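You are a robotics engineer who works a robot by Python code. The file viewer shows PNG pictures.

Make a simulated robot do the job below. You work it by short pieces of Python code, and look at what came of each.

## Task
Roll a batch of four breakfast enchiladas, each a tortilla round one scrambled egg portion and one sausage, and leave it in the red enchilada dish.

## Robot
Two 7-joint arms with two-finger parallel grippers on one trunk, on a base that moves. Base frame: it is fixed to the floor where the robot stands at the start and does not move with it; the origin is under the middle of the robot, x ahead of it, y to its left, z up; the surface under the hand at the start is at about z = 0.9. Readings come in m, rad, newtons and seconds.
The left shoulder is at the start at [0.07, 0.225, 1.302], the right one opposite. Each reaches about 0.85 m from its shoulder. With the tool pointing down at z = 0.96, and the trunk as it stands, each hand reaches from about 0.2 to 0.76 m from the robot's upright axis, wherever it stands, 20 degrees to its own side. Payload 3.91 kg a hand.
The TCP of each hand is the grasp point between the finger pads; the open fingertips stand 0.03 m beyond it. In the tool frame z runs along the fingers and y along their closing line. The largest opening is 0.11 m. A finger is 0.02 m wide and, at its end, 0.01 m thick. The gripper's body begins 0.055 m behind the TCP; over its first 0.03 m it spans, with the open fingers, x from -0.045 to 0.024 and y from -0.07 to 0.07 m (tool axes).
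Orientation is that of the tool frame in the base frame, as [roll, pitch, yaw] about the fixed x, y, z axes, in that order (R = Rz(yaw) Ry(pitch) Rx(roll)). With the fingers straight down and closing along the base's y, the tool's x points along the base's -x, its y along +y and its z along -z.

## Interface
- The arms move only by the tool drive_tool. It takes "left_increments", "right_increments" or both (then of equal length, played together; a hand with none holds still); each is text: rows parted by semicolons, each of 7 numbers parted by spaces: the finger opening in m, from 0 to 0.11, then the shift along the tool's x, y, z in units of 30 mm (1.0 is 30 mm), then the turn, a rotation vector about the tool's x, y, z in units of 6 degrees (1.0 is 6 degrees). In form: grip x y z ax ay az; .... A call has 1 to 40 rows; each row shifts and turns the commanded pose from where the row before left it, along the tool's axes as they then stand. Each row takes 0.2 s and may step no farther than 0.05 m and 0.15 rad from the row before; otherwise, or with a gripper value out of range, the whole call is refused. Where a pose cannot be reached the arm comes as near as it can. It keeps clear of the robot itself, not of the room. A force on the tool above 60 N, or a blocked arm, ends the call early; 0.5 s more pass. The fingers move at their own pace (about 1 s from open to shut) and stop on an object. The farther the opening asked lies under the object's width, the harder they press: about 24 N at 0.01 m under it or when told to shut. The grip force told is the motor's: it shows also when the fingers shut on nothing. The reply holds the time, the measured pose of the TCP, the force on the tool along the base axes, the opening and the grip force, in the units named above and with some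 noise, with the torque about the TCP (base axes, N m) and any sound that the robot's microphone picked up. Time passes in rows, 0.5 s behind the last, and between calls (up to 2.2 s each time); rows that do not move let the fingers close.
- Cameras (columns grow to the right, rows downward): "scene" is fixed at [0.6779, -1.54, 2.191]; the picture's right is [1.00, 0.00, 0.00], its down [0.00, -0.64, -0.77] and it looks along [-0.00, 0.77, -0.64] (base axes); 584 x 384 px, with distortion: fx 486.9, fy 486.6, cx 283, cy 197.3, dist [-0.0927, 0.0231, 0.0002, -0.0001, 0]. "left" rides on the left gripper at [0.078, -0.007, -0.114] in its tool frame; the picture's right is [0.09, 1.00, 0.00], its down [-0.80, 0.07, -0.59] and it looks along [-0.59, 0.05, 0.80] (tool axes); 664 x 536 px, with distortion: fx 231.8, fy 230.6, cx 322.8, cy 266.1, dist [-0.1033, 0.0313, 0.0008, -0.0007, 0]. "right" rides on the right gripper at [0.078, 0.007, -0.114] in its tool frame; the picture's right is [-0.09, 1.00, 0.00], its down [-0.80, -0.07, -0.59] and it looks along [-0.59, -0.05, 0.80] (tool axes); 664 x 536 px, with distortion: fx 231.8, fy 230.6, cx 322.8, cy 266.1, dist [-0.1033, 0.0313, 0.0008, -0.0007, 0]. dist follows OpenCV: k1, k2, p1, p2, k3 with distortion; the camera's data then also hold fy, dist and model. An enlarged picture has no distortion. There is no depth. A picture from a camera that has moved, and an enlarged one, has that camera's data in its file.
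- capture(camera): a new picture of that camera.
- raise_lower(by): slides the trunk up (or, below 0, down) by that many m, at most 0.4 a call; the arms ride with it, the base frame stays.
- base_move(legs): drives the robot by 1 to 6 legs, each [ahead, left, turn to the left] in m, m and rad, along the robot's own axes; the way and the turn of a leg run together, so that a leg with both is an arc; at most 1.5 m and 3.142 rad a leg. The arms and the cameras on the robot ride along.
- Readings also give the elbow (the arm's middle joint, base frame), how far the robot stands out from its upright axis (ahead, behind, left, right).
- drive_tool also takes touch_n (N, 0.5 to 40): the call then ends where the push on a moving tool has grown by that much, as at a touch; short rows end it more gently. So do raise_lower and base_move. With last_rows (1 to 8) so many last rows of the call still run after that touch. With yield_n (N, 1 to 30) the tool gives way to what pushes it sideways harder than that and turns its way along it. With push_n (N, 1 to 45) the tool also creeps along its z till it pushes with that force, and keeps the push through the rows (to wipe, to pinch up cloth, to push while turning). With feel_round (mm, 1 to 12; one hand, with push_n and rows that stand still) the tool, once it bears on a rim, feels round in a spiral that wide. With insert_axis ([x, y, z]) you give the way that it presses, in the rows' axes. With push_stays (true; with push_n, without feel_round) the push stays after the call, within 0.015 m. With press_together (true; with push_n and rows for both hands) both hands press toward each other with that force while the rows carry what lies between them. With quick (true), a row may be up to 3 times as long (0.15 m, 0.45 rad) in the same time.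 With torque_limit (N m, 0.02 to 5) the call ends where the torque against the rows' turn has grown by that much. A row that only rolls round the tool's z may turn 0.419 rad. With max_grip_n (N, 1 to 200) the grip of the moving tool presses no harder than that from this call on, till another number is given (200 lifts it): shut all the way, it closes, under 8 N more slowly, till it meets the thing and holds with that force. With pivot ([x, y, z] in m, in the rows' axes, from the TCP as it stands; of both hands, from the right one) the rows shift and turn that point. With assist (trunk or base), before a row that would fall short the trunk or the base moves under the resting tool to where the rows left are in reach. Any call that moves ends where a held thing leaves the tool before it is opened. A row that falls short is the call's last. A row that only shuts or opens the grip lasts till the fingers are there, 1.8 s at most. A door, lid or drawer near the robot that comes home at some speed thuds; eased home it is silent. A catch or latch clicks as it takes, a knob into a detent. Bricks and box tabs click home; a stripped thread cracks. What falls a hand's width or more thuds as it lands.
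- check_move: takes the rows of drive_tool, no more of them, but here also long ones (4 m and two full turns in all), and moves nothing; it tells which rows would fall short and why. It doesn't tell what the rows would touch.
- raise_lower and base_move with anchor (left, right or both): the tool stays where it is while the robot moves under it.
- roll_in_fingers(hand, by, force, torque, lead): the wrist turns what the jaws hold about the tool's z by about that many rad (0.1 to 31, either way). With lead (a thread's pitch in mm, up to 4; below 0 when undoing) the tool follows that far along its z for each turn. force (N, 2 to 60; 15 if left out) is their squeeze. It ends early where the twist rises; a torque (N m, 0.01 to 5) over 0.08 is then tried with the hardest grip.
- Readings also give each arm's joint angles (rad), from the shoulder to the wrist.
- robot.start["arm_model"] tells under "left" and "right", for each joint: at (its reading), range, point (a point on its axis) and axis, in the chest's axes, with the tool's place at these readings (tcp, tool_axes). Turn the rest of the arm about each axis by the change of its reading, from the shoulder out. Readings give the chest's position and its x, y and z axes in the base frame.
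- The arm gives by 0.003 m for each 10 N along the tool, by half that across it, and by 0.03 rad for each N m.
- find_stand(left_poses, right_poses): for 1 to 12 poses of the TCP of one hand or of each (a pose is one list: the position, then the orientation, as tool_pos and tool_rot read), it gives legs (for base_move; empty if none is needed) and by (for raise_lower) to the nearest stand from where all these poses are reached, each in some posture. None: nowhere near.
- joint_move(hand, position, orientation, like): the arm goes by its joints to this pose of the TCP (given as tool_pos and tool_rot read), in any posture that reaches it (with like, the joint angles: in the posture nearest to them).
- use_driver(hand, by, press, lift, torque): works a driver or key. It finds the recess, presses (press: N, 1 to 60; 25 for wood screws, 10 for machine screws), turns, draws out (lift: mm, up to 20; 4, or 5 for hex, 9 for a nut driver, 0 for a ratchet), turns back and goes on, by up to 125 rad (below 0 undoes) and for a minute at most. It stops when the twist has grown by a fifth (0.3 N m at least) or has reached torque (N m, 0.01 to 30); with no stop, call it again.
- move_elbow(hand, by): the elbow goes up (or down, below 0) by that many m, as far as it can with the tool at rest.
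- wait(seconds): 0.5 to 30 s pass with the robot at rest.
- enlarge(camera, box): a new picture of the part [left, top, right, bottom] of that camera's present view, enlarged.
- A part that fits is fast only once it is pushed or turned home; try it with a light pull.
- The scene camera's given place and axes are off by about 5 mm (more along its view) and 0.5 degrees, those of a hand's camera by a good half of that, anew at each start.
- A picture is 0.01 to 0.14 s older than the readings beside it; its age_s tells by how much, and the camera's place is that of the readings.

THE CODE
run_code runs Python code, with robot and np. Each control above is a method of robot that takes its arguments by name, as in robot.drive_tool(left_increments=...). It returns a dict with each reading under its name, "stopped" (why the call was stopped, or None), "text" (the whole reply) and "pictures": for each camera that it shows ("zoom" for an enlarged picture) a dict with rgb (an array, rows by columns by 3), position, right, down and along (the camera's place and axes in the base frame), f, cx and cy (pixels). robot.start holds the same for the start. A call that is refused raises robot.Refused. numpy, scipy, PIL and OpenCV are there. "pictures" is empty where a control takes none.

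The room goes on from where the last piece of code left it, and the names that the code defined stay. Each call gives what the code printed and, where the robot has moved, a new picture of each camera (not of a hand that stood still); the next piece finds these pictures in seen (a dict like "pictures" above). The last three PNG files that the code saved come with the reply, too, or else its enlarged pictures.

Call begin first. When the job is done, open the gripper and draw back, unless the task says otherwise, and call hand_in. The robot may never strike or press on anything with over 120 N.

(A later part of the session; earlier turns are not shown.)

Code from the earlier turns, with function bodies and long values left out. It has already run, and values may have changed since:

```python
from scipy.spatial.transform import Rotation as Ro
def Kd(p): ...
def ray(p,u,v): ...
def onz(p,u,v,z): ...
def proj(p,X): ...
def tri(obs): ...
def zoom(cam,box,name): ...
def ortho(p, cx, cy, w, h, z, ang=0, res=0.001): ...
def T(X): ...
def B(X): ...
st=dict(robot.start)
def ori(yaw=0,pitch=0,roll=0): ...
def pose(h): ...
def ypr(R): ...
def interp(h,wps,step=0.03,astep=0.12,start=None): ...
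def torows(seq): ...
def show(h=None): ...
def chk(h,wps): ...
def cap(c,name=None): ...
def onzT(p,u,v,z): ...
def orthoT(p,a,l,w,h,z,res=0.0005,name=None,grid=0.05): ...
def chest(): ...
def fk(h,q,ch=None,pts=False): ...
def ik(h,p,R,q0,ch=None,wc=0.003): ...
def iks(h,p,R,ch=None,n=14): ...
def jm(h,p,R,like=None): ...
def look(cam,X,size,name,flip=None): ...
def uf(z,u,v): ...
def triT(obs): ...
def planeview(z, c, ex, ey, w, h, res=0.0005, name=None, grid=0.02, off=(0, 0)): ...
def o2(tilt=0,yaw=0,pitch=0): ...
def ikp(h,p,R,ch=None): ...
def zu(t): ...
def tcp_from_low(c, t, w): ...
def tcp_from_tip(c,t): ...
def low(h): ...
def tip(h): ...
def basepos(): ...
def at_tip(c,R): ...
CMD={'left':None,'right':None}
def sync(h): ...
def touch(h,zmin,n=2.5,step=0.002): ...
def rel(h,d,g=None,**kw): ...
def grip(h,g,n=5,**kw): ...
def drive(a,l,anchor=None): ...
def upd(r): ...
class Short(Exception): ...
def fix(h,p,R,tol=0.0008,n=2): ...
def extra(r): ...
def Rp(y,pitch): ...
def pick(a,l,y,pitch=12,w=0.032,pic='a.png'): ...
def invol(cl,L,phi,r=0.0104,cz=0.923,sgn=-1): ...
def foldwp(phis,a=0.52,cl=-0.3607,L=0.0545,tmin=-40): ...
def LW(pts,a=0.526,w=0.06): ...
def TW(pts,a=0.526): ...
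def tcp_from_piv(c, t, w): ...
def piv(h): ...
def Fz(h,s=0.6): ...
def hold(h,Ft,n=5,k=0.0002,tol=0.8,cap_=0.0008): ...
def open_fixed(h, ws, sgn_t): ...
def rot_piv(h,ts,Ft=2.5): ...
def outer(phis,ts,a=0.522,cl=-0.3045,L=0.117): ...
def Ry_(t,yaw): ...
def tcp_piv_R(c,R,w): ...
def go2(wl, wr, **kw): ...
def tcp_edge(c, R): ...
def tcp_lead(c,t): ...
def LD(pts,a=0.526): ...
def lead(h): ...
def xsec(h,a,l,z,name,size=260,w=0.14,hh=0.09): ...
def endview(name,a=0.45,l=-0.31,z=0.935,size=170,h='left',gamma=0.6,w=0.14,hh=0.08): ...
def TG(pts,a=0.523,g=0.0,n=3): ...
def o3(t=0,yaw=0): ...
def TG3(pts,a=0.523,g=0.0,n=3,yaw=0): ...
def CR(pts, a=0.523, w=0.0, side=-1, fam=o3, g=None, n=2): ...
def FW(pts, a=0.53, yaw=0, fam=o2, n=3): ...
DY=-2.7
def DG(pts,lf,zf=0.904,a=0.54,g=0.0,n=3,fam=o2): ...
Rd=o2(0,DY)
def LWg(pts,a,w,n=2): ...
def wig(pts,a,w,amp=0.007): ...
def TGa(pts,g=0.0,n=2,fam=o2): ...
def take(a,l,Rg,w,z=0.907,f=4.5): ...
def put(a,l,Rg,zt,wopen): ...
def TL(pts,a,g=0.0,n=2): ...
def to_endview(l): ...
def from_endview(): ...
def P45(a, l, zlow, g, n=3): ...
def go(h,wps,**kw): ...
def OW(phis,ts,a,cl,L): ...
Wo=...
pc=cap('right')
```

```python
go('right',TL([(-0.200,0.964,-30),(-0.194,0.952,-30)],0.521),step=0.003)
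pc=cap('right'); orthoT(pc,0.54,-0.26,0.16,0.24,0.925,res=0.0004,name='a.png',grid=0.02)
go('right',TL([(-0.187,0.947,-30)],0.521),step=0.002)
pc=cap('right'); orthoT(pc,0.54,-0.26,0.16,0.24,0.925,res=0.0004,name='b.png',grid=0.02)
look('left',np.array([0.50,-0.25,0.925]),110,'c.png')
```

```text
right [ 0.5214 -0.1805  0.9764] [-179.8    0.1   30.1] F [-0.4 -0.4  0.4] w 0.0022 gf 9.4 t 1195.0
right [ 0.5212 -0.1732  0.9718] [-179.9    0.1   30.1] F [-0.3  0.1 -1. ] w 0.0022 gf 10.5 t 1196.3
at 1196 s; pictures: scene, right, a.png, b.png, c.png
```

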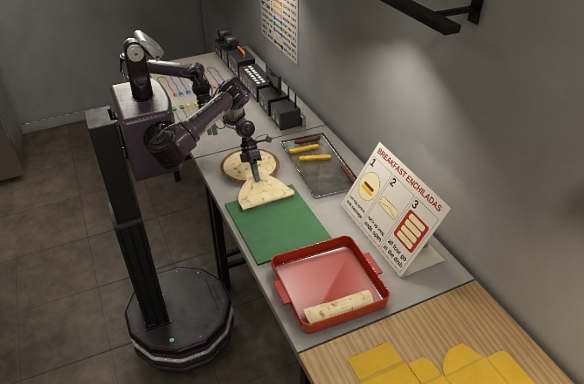

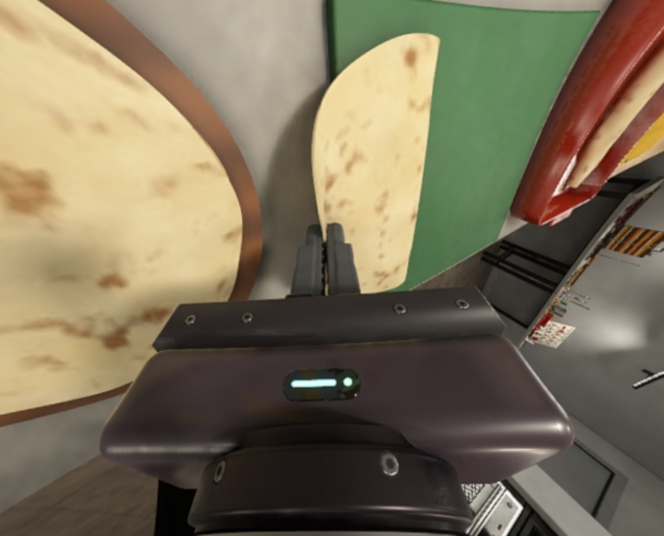

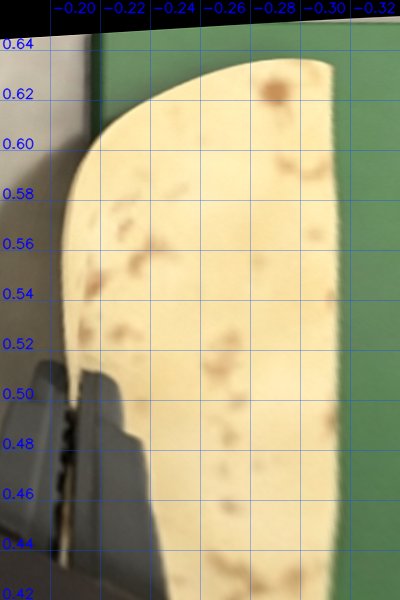

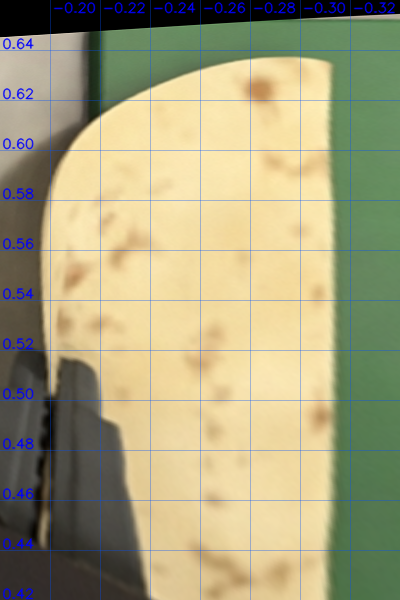

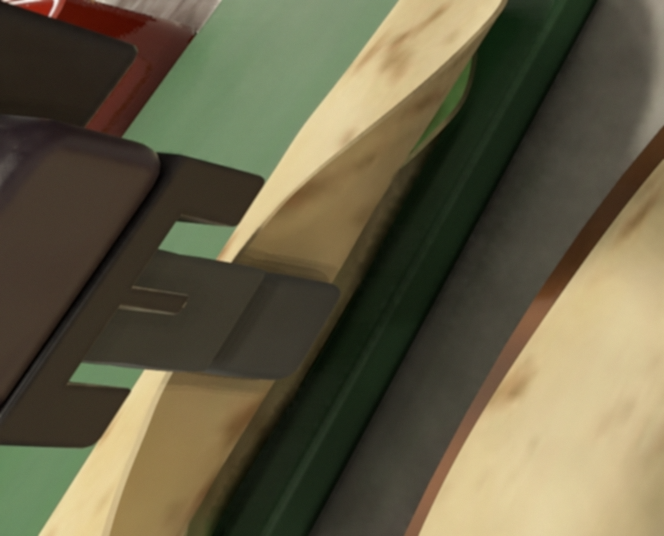

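```python
go('right',TL([(-0.183,0.946,-30)],0.521),step=0.002)
pc=cap('right'); orthoT(pc,0.54,-0.26,0.16,0.24,0.925,res=0.0004,name='a.png',grid=0.02)
w=TL([(-0.183,0.946,-30)],0.521)[0]
go('right',[(w[0],w[1],0.012,4)]+TL([(-0.176,0.950,-30),(-0.165,0.962,-30),(-0.15,0.985,-25)],0.521,g=0.03,n=3),step=0.006,max_grip_n=200)
go('right',[(np.array([0.50,-0.27,1.05]),o2(0),0.08,2)])
pc=cap('right'); orthoT(pc,0.53,-0.25,0.18,0.26,0.925,res=0.0004,name='b.png',grid=0.02)
look('left',np.array([0.50,-0.23,0.925]),130,'c.png')
```

```text
right [ 0.5215 -0.1685  0.9724] [-179.9    0.1   30.1] F [-0.3 -0.6  0.8] w 0.0022 gf 9.7 t 1197.1
right [ 0.5202 -0.1384  1.0116] [-179.8   -0.2   25.1] F [ 0.5 -0.7 -0.7] w 0.03 gf 0.0 t 1201.3
right [ 0.4975 -0.2715  1.0482] [179.8   0.1   0. ] F [ 0.3 -0.1  0. ] w 0.0797 gf 0.0 t 1203.4
at 1203 s; pictures: scene, right, a.png, b.png, c.png
```

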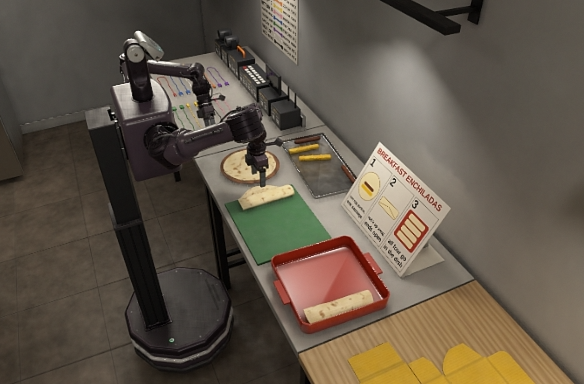

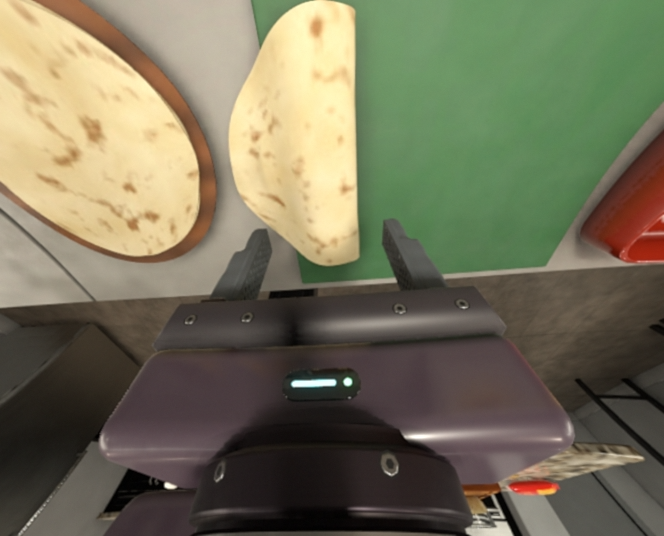

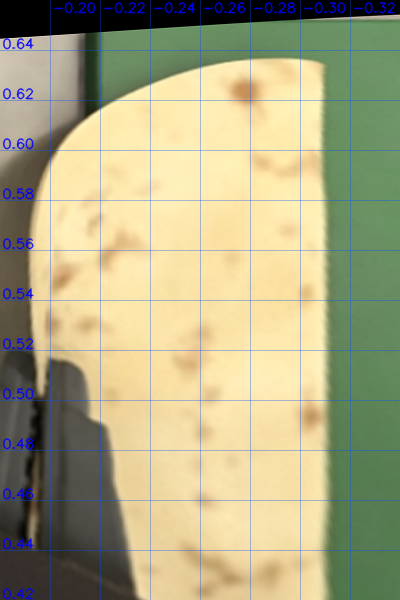

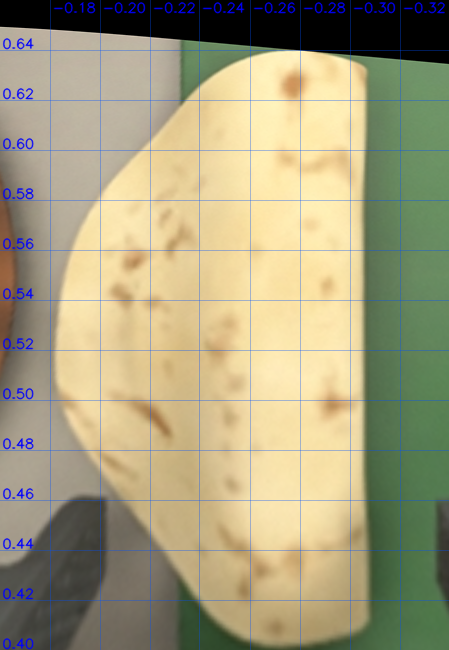

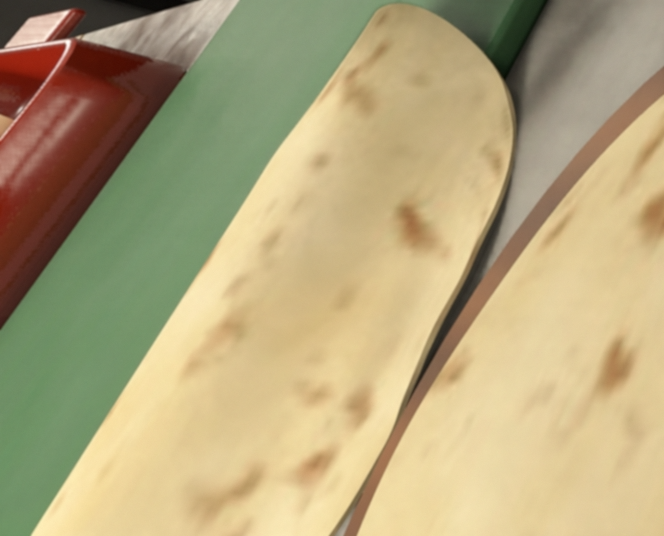

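```python
go('left',[(np.array([0.52,0.13,1.07]),o2(0),0.06,2)])
go('right',[(np.array([0.56,-0.24,1.06]),o2(0),0.08,2)])
drive(-0.03,-0.31)
pr=np.array([0.52,-0.36,1.05])
go('right',[(pr,o2(0),0.08,2)]+[(pr,ori(y),0.08,1) for y in [135,90,45,0]],astep=0.14)
to_endview(-0.262)
print(st['left_joint angles'],st['right_joint angles'])
endview('a.png',0.52,-0.25,0.93,size=150,w=0.16,hh=0.08)
```

```text
left [0.5211 0.1276 1.0672] [-179.9   -0.1    0. ] F [-0.4  0.4  0.3] w 0.0593 gf 0.0 t 1205.5
right [ 0.5589 -0.2404  1.0583] [179.8   0.2   0. ] F [-0.1 -0.6 -0.6] w 0.0797 gf 0.0 t 1206.6
None [] (array([-0.0305, -0.31  ]), -0.0010000000000000009)
left [ 0.3948 -0.0658  1.0678] [-179.9   -0.2    0. ] F [ 0.3 -0.7 -0.2] w 0.0593 gf 0.1 t 1208.9
right [ 0.4325 -0.4358  1.0574] [179.7   0.1  -0. ] F [0.5 0.2 0.4] w 0.0797 gf 0.1 t 1208.9
right [ 0.5199 -0.3607  1.0512] [0.  0.1 0. ] F [-0.5 -0.1  0. ] w 0.0797 gf 0.1 t 1215.5
left [ 0.3516 -0.2623  0.9452] [-5.8 57.5 -0.5] F [-0.7 -0.3 -0.6] w 0.1101 gf 0.0 t 1226.0
[1.466, 0.412, -2.354, 2.225, -0.187, -1.553, 2.412] [1.852, 0.18, -1.969, 1.281, -1.311, 0.358, 2.66]
at 1226 s; pictures: scene, right, left, a.png
```

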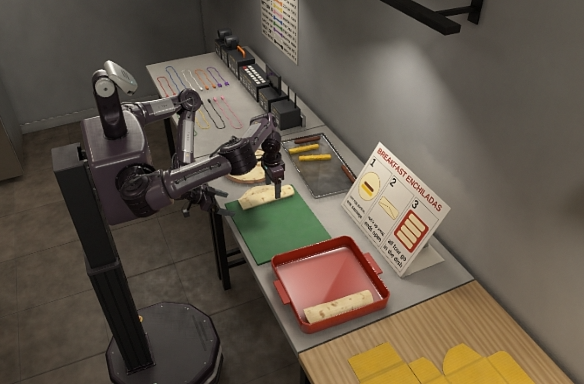

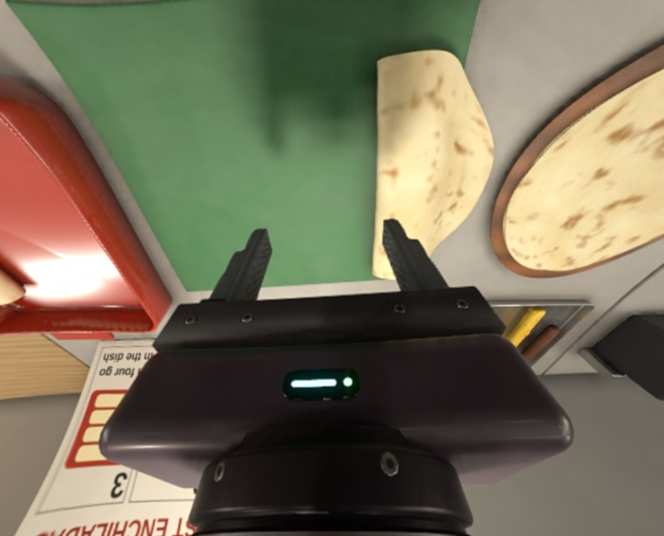

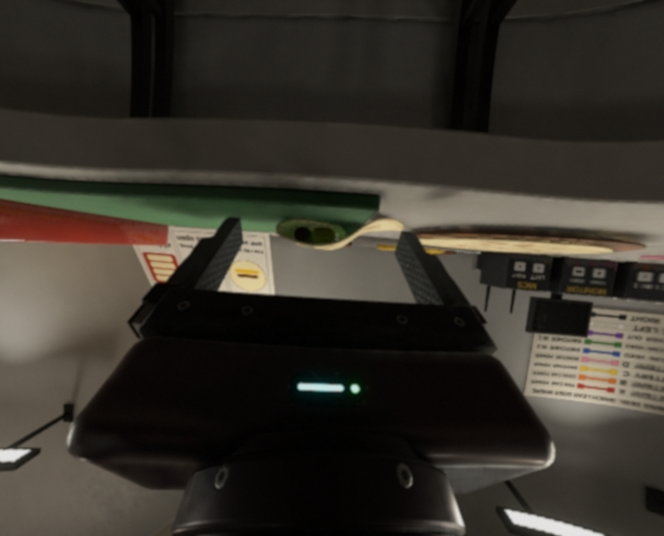

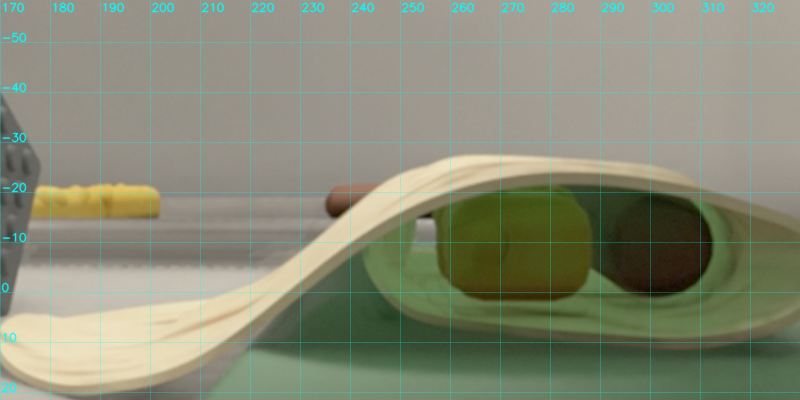

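```python
W=FW([(-0.242,0.975,-0.311,0.970),(-0.242,0.945,-0.311,0.940),(-0.242,0.921,-0.311,0.916)],a=0.52,fam=o3)
c=chk('right',W)
go('right',W[:2],step=0.012); fix('right',W[1][0],W[1][1])
go('right',W[2:],step=0.004,touch_n=5)
endview('a.png',0.52,-0.26,0.93,size=150,w=0.16,hh=0.08)
W2=FW([(-0.245,0.920,-0.3095,0.9165),(-0.248,0.919,-0.308,0.917),(-0.251,0.918,-0.3065,0.918)],a=0.52,fam=o3)
go('right',W2,step=0.003)
endview('b.png',0.52,-0.26,0.93,size=150,w=0.16,hh=0.08)
```

```text
every row is in reach
right [ 0.5207 -0.2776  0.9739] [-0.1 -0.2  4. ] F [0.4 1.3 1. ] w 0.0695 gf 0.1 t 1228.6
right [ 0.5194 -0.2791  0.9484] [0. 0. 4.] F [-0.1 -0.4  1.5] w 0.0695 gf 0.1 t 1233.5
right [ 0.5194 -0.2788  0.9481] [ 0.1  0.1 -0.1] F [0.5 1.  2.2] w 0.0558 gf 0.9 t 1236.2
at 1236 s; pictures: scene, right, a.png, b.png
```

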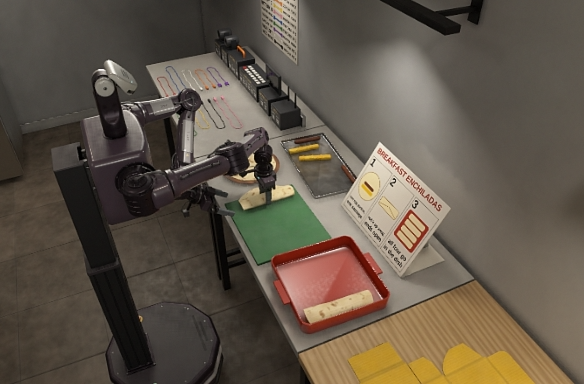

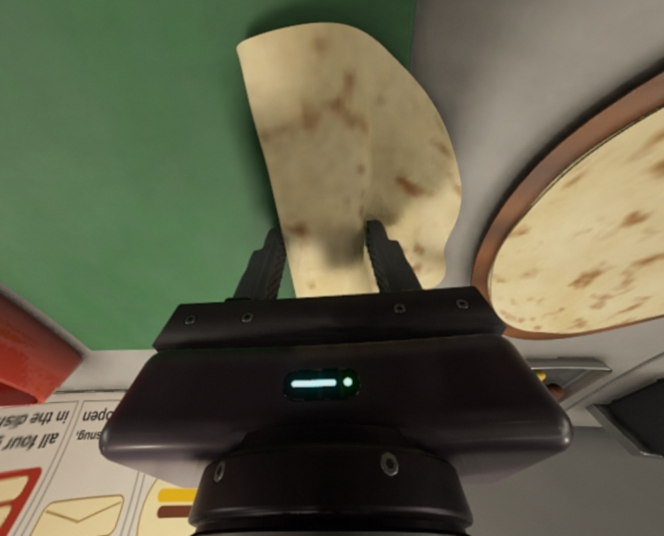

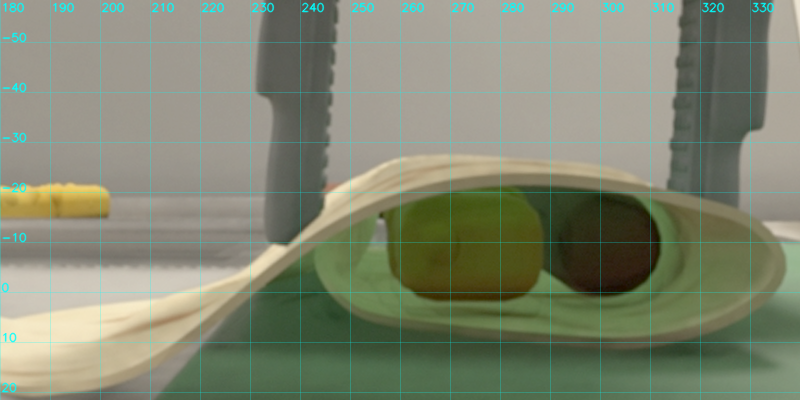

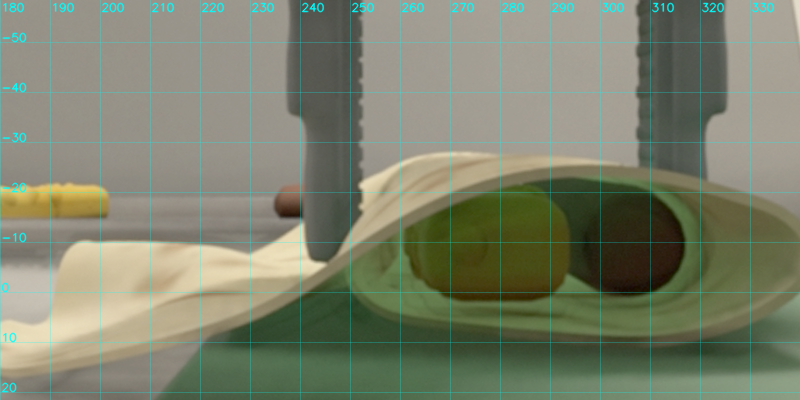

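```python
W2=FW([(-0.2535,0.9195,-0.309,0.9195)],a=0.52,fam=o3)
go('right',W2,step=0.003)
grip('right',0.0,n=9,max_grip_n=6)
endview('a.png',0.52,-0.26,0.93,size=150,w=0.16,hh=0.08)
pp,RR=CMD['right']
go('right',[(pp+np.array([0,0,0.016]),RR,0.0,5)],step=0.003)
endview('b.png',0.52,-0.26,0.935,size=150,w=0.16,hh=0.09)
```

```text
right [ 0.5189 -0.2815  0.9469] [ 0.1  0.3 -0.6] F [ 0.3 -0.   0.6] w 0.056 gf 0.2 t 1238.6
right [ 0.5187 -0.2814  0.9469] [ 0.2  0.1 -0.2] F [ 0.3 -0.   2.5] w 0.0519 gf 5.2 t 1241.3
right [ 0.5189 -0.2835  0.9643] [ 0.2  0.1 -0.4] F [ 0.2  0.6 -0.8] w 0.0515 gf 3.8 t 1242.9
at 1243 s; pictures: scene, right, a.png, b.png
```

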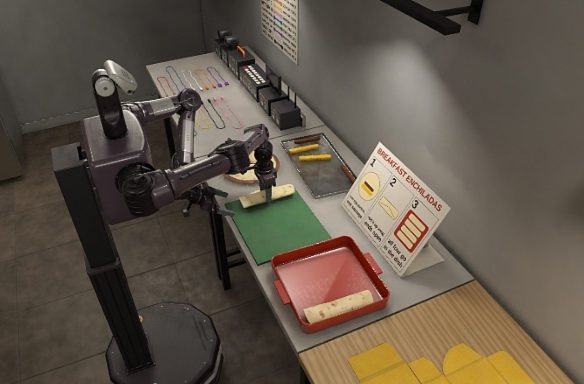

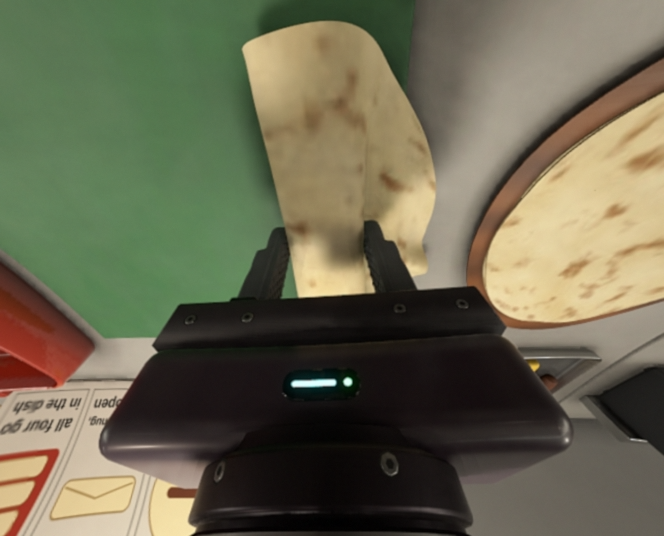

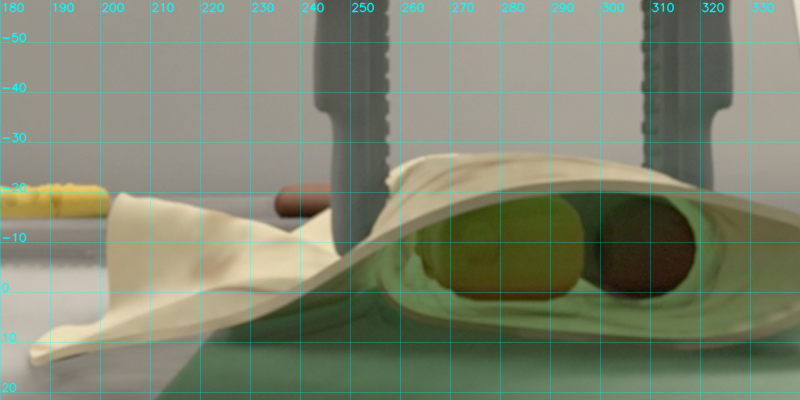

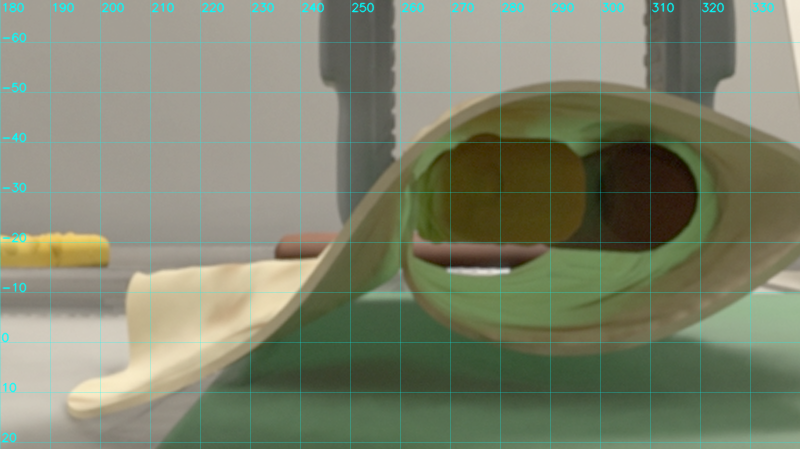

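```python
go('right',[(np.array([0.52,-0.29,0.99]),o3(0),0.0,4),(np.array([0.525,-0.32,1.025]),o3(0),0.0,4)],step=0.005)
endview('a.png',0.52,-0.30,0.965,size=190,w=0.16,hh=0.13)
pr=np.array([0.525,-0.32,1.025])
go('right',[(pr,ori(y),0.0,1) for y in [45,90,135,179.9]],astep=0.11)
go('right',TL([(-0.28,0.99,20)],0.525),step=0.008,astep=0.07)
endview('b.png',0.52,-0.28,0.96,size=190,w=0.16,hh=0.13)
```

```text
right [ 0.5236 -0.322   1.0232] [ 0.2  0.2 -0.4] F [-0.2 -0.  -1.7] w 0.0512 gf 3.5 t 1246.5
right [ 0.5238 -0.3218  1.0237] [179.8   0.1   0.3] F [-0.1  0.1 -0.3] w 0.0517 gf 5.1 t 1254.9
right [ 0.525  -0.2924  1.0162] [179.7   0.2 -19.6] F [-0.9  0.1 -2.6] w 0.0515 gf 4.0 t 1256.7
at 1257 s; pictures: scene, right, a.png, b.png
```

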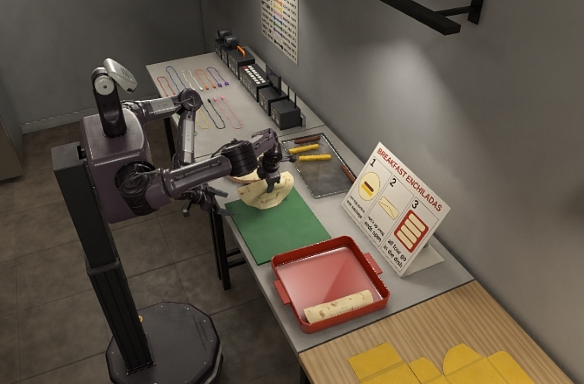

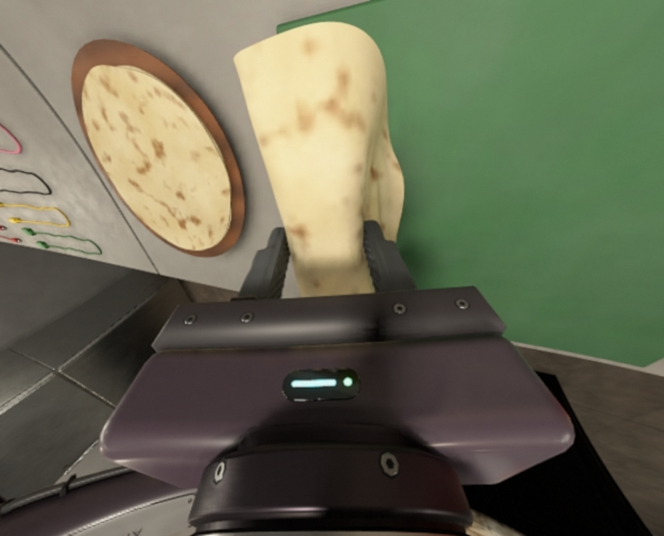

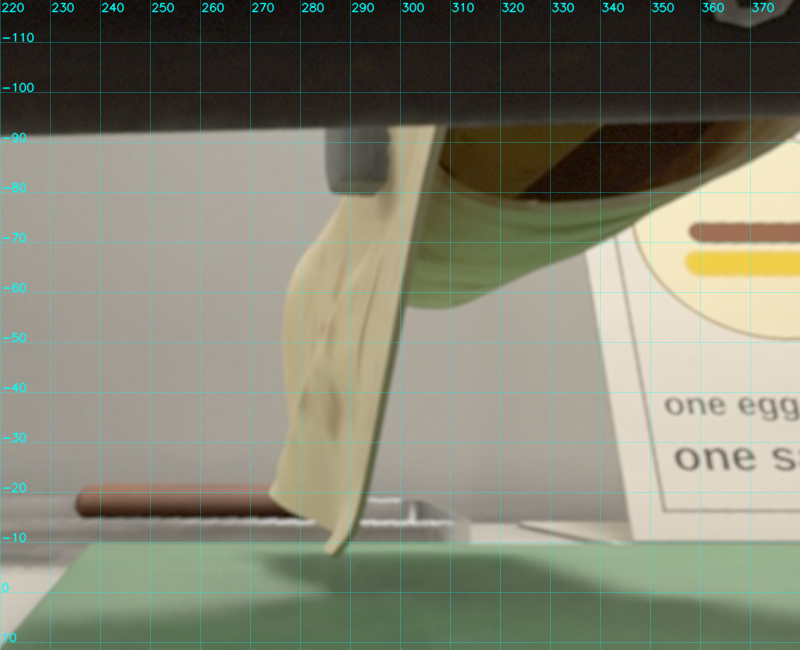

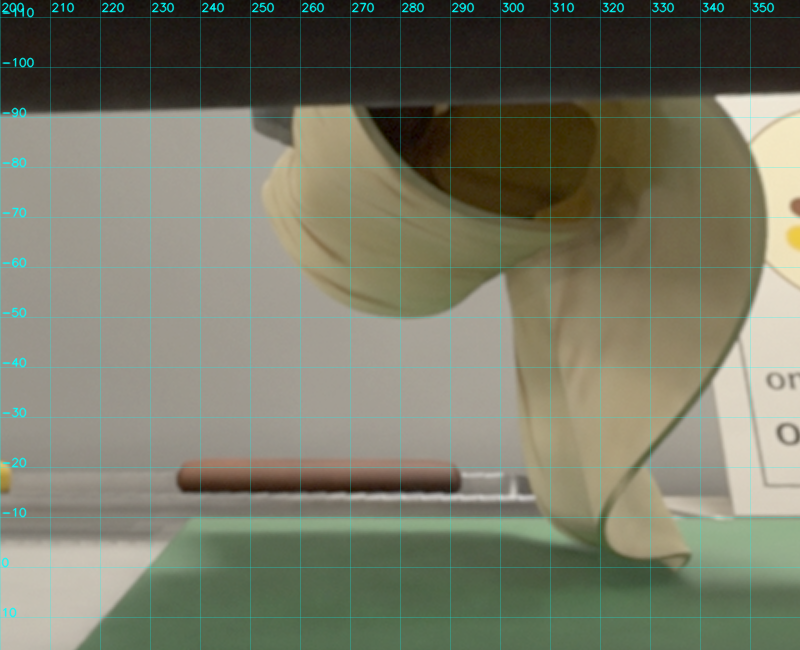

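```python
go('right',TL([(-0.27,1.01,20)],0.535),step=0.008)
lb=basepos()[0][1]
go('left',[(np.array([0.35,-0.262,0.99]),ori(-8,55),0.11,2),(np.array([0.365,lb+0.08,1.01]),ori(-15,48),0.11,2),(np.array([0.38,lb+0.16,1.04]),ori(-20,48),0.11,2)])
drive(-0.03,-0.58)
print(st['left_joint angles'])
look('left',np.array([0.536,-0.56,0.96]),170,'a.png')
pc=cap('right'); orthoT(pc,0.55,-0.68,0.30,0.32,0.955,res=0.0005,name='b.png',grid=0.02)
```

```text
right [ 0.5352 -0.2841  1.0352] [179.7   0.2 -19.6] F [ 0.2  0.  -2.2] w 0.0515 gf 4.4 t 1258.6
left [ 0.3778 -0.1482  1.0409] [-19.6  48.1  -0.6] F [-0.5  0.   0. ] w 0.1101 gf 0.0 t 1261.2
None [] (array([-0.0331, -0.5795]), -0.0020000000000000018)
left [ 0.3776 -0.4159  1.0403] [-19.4  48.   -0.5] F [ 0.3  0.3 -0.5] w 0.1101 gf 0.1 t 1271.6
right [ 0.5347 -0.5485  1.0353] [179.9  -0.1 -19.9] F [ 0.   0.  -1.4] w 0.0517 gf 3.7 t 1271.6
[0.892, 1.414, -1.321, 2.527, -0.475, -0.792, 1.737]
at 1272 s; pictures: scene, right, left, a.png, b.png
```

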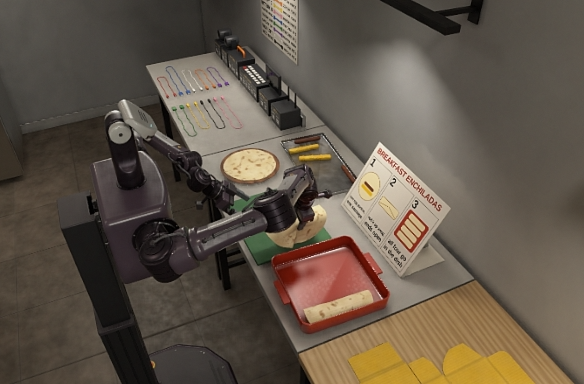

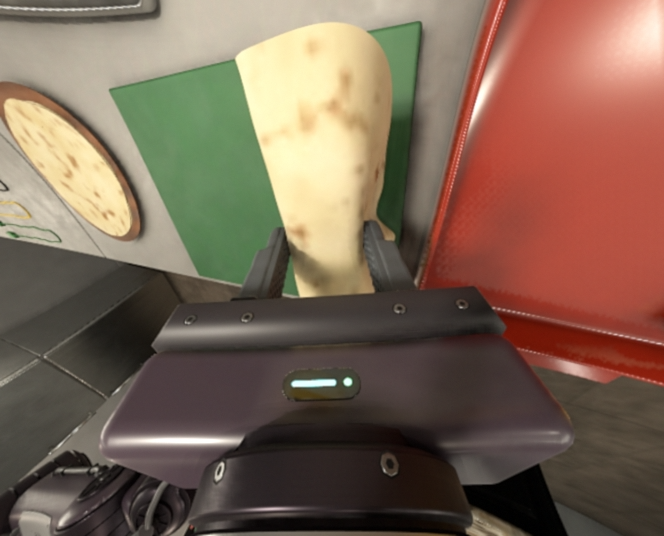

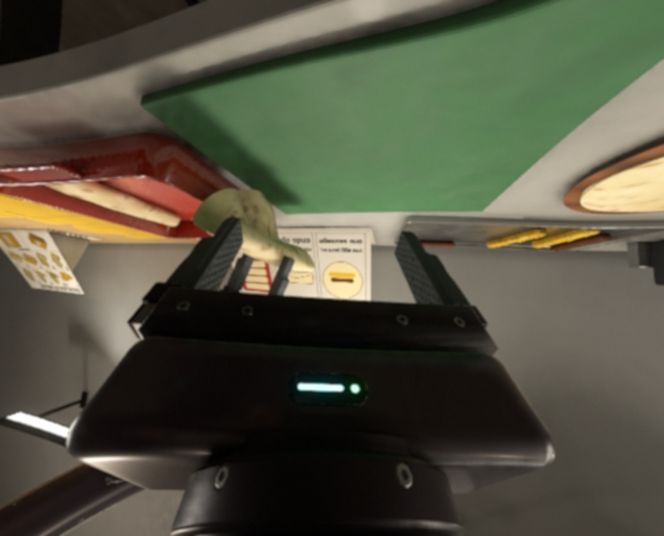

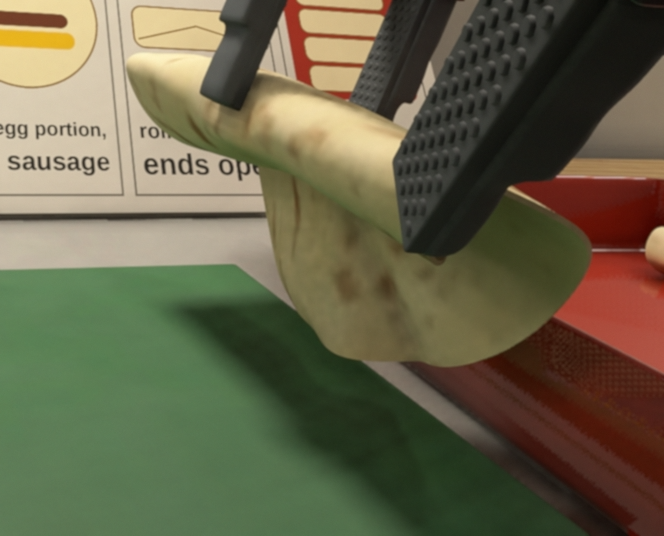

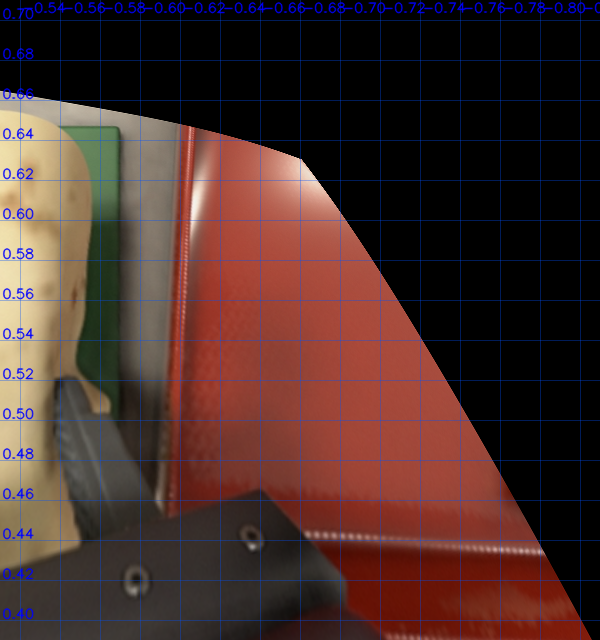

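```python
def DA(pts,a=0.538,g=0.0,n=2,zf=0.904):
    out=[]
    for l,z,t in pts:
        Rr=Ro.from_euler('z',DY,degrees=True).as_matrix()@o2(t)
        out.append((at_tip(np.array([a,l,z]),Rr),Rr,g,n))
    return out
go('right',DA([(-0.57,0.995,20),(-0.655,0.988,20)]),step=0.005,touch_n=4)
look('left',np.array([0.536,-0.65,0.96]),150,'a.png')
go('right',DA([(-0.678,0.968,20),(-0.697,0.950,20)]),step=0.004,touch_n=4)
look('left',np.array([0.536,-0.68,0.945]),150,'b.png'); look('scene',np.array([0.536,-0.68,0.945]),110,'c.png')
```

```text
right [ 0.5366 -0.6656  1.0149] [177.7  -0.1 -20.1] F [-0.2 -0.2 -1.7] w 0.0516 gf 3.8 t 1278.4
right [ 0.5372 -0.7066  0.9783] [177.7  -0.1 -20.1] F [-0.4 -0.  -0.7] w 0.0516 gf 3.8 t 1282.6
at 1283 s; pictures: scene, right, a.png, b.png, c.png
```

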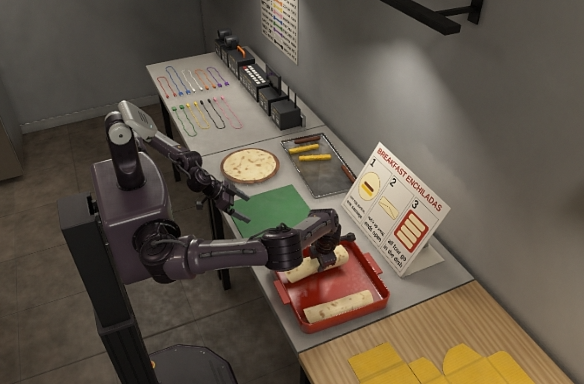

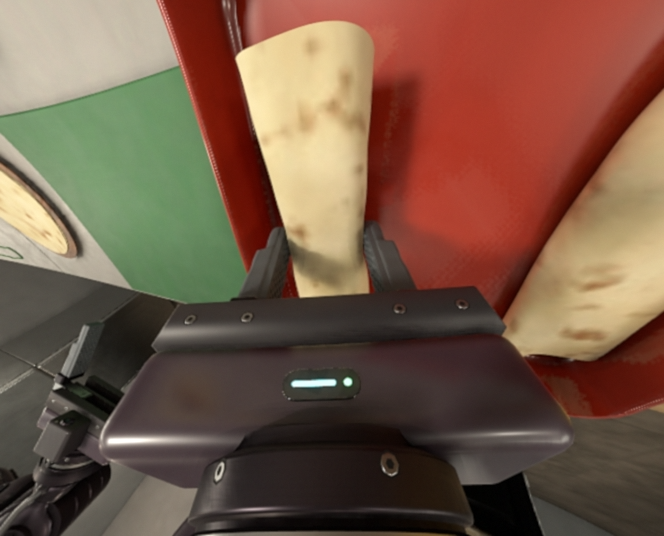

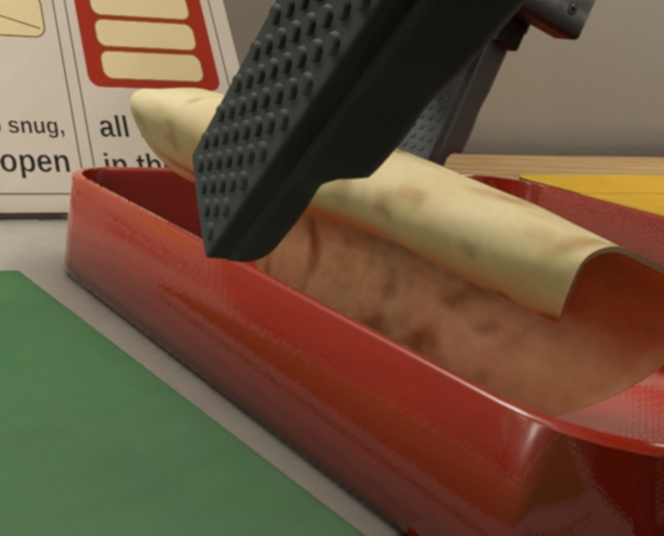

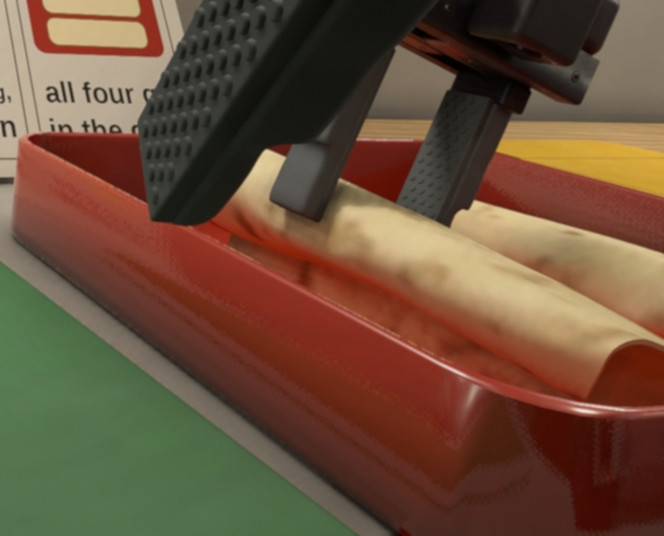

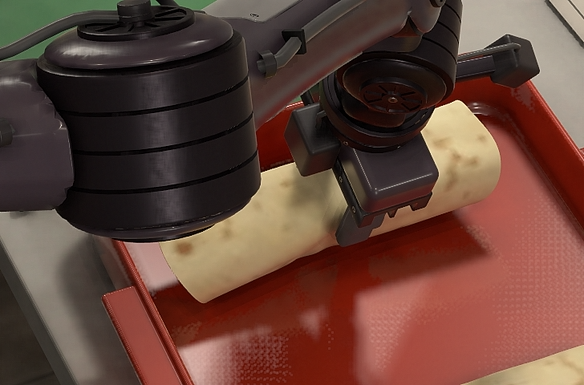

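```python
go('right',DA([(-0.72,0.943,20),(-0.775,0.938,20)]),step=0.005,touch_n=4)
look('left',np.array([0.536,-0.76,0.925]),140,'a.png')
pc=cap('right'); orthoT(pc,0.56,-0.79,0.24,0.26,0.92,res=0.0004,name='b.png',grid=0.02)
```

```text
right [ 0.536  -0.7848  0.9652] [177.7  -0.2 -20.1] F [ 0.9  0.  -1.2] w 0.0516 gf 3.7 t 1286.6
at 1287 s; pictures: scene, right, a.png, b.png
```

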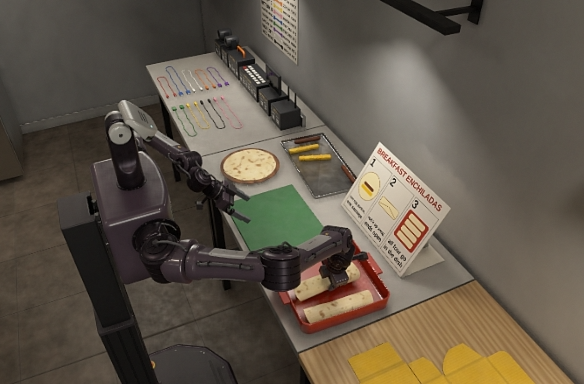

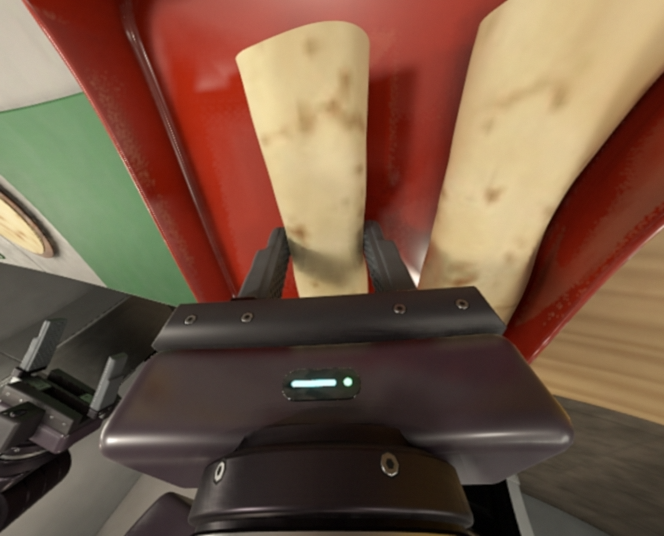

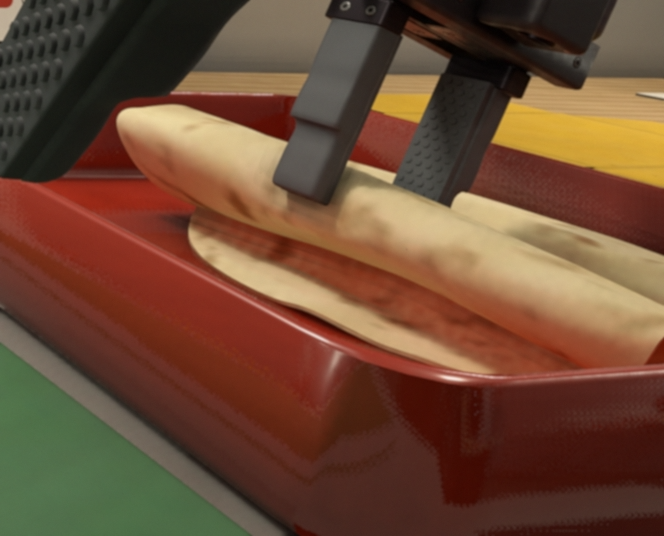

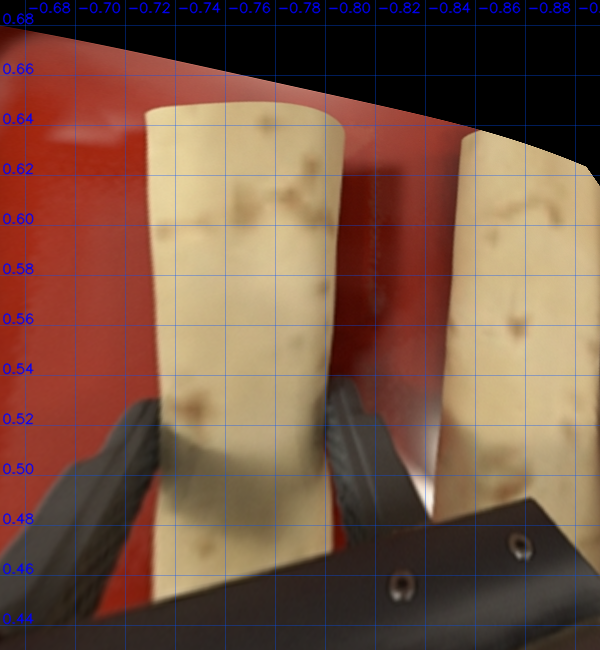

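```python
go('right',DA([(-0.790,0.931,15),(-0.803,0.922,8),(-0.811,0.917,2),(-0.812,0.914,0)]),step=0.002,astep=0.05,touch_n=4)
r=robot.wait(seconds=0.6); upd(r); print(st.get('right_mean force'),tip('right'))
look('left',np.array([0.536,-0.80,0.92]),140,'a.png')
```

```text
right [ 0.5374 -0.8108  0.9445] [177.4   0.1  -0.1] F [0.6 0.1 2.2] w 0.0517 gf 3.7 t 1291.0
[0.15, 1.13, 1.98] [ 0.5373 -0.8109  0.9144]
at 1292 s; pictures: scene, right, a.png
```

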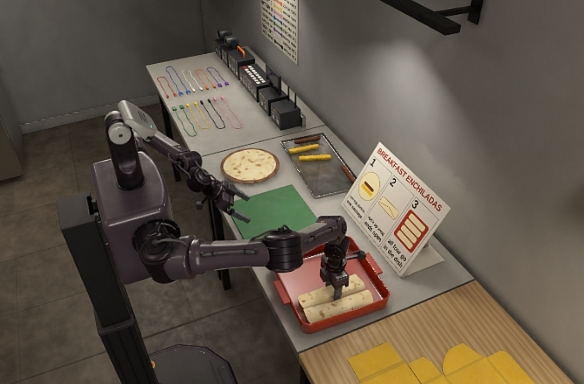

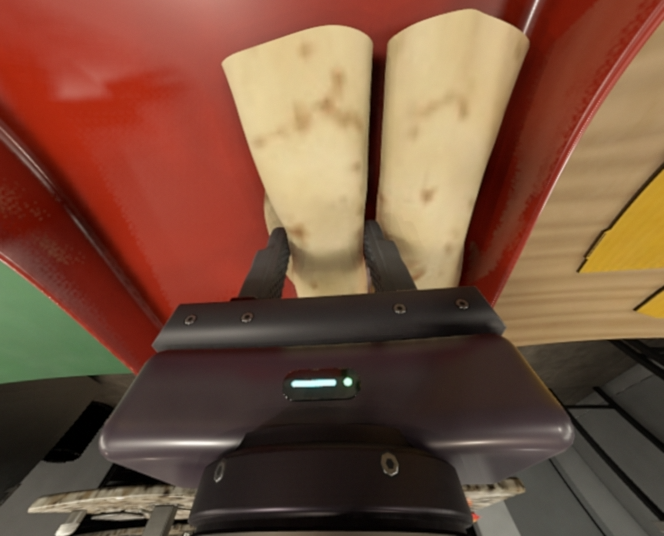

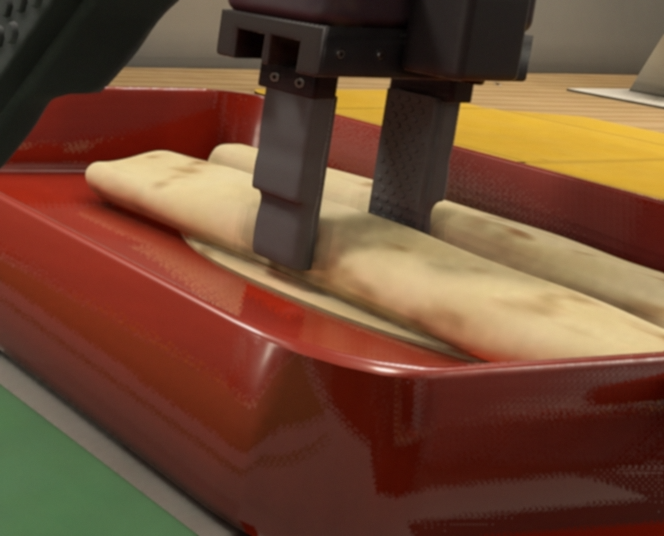

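```python
lf=-0.812
Wr=DG([(0.0005,0.0105,0)],lf,a=0.538,g=0.056,n=4)+DG([(0.005,0.0105,0)],lf,a=0.538,g=0.065,n=4)+DG([(0.009,0.011,0)],lf,a=0.538,g=0.073,n=4)
go('right',Wr,max_grip_n=200)
go('right',DG([(0.009,0.045,0)],lf,a=0.538,g=0.073,n=4),step=0.004)
go('right',[(np.array([0.50,-0.78,1.06]),Rd,0.0,3)],step=0.015)
look('left',np.array([0.536,-0.80,0.92]),150,'a.png')
pc=cap('right'); orthoT(pc,0.53,-0.82,0.24,0.28,0.92,res=0.0004,name='c.png',grid=0.02)
```

```text
right [ 0.5376 -0.8039  0.944 ] [177.4   0.2  -0. ] F [ 0.9 -0.4 -0.8] w 0.0734 gf 0.0 t 1294.7
right [ 0.5385 -0.8032  0.9785] [177.4   0.2  -0. ] F [0.7 0.7 0.5] w 0.0734 gf 0.1 t 1296.8
right [ 0.5002 -0.7807  1.0592] [177.2   0.1  -0.3] F [-0.6  0.7 -0.7] w 0.0001 gf 18.8 t 1298.8
at 1299 s; pictures: scene, right, a.png, c.png
```

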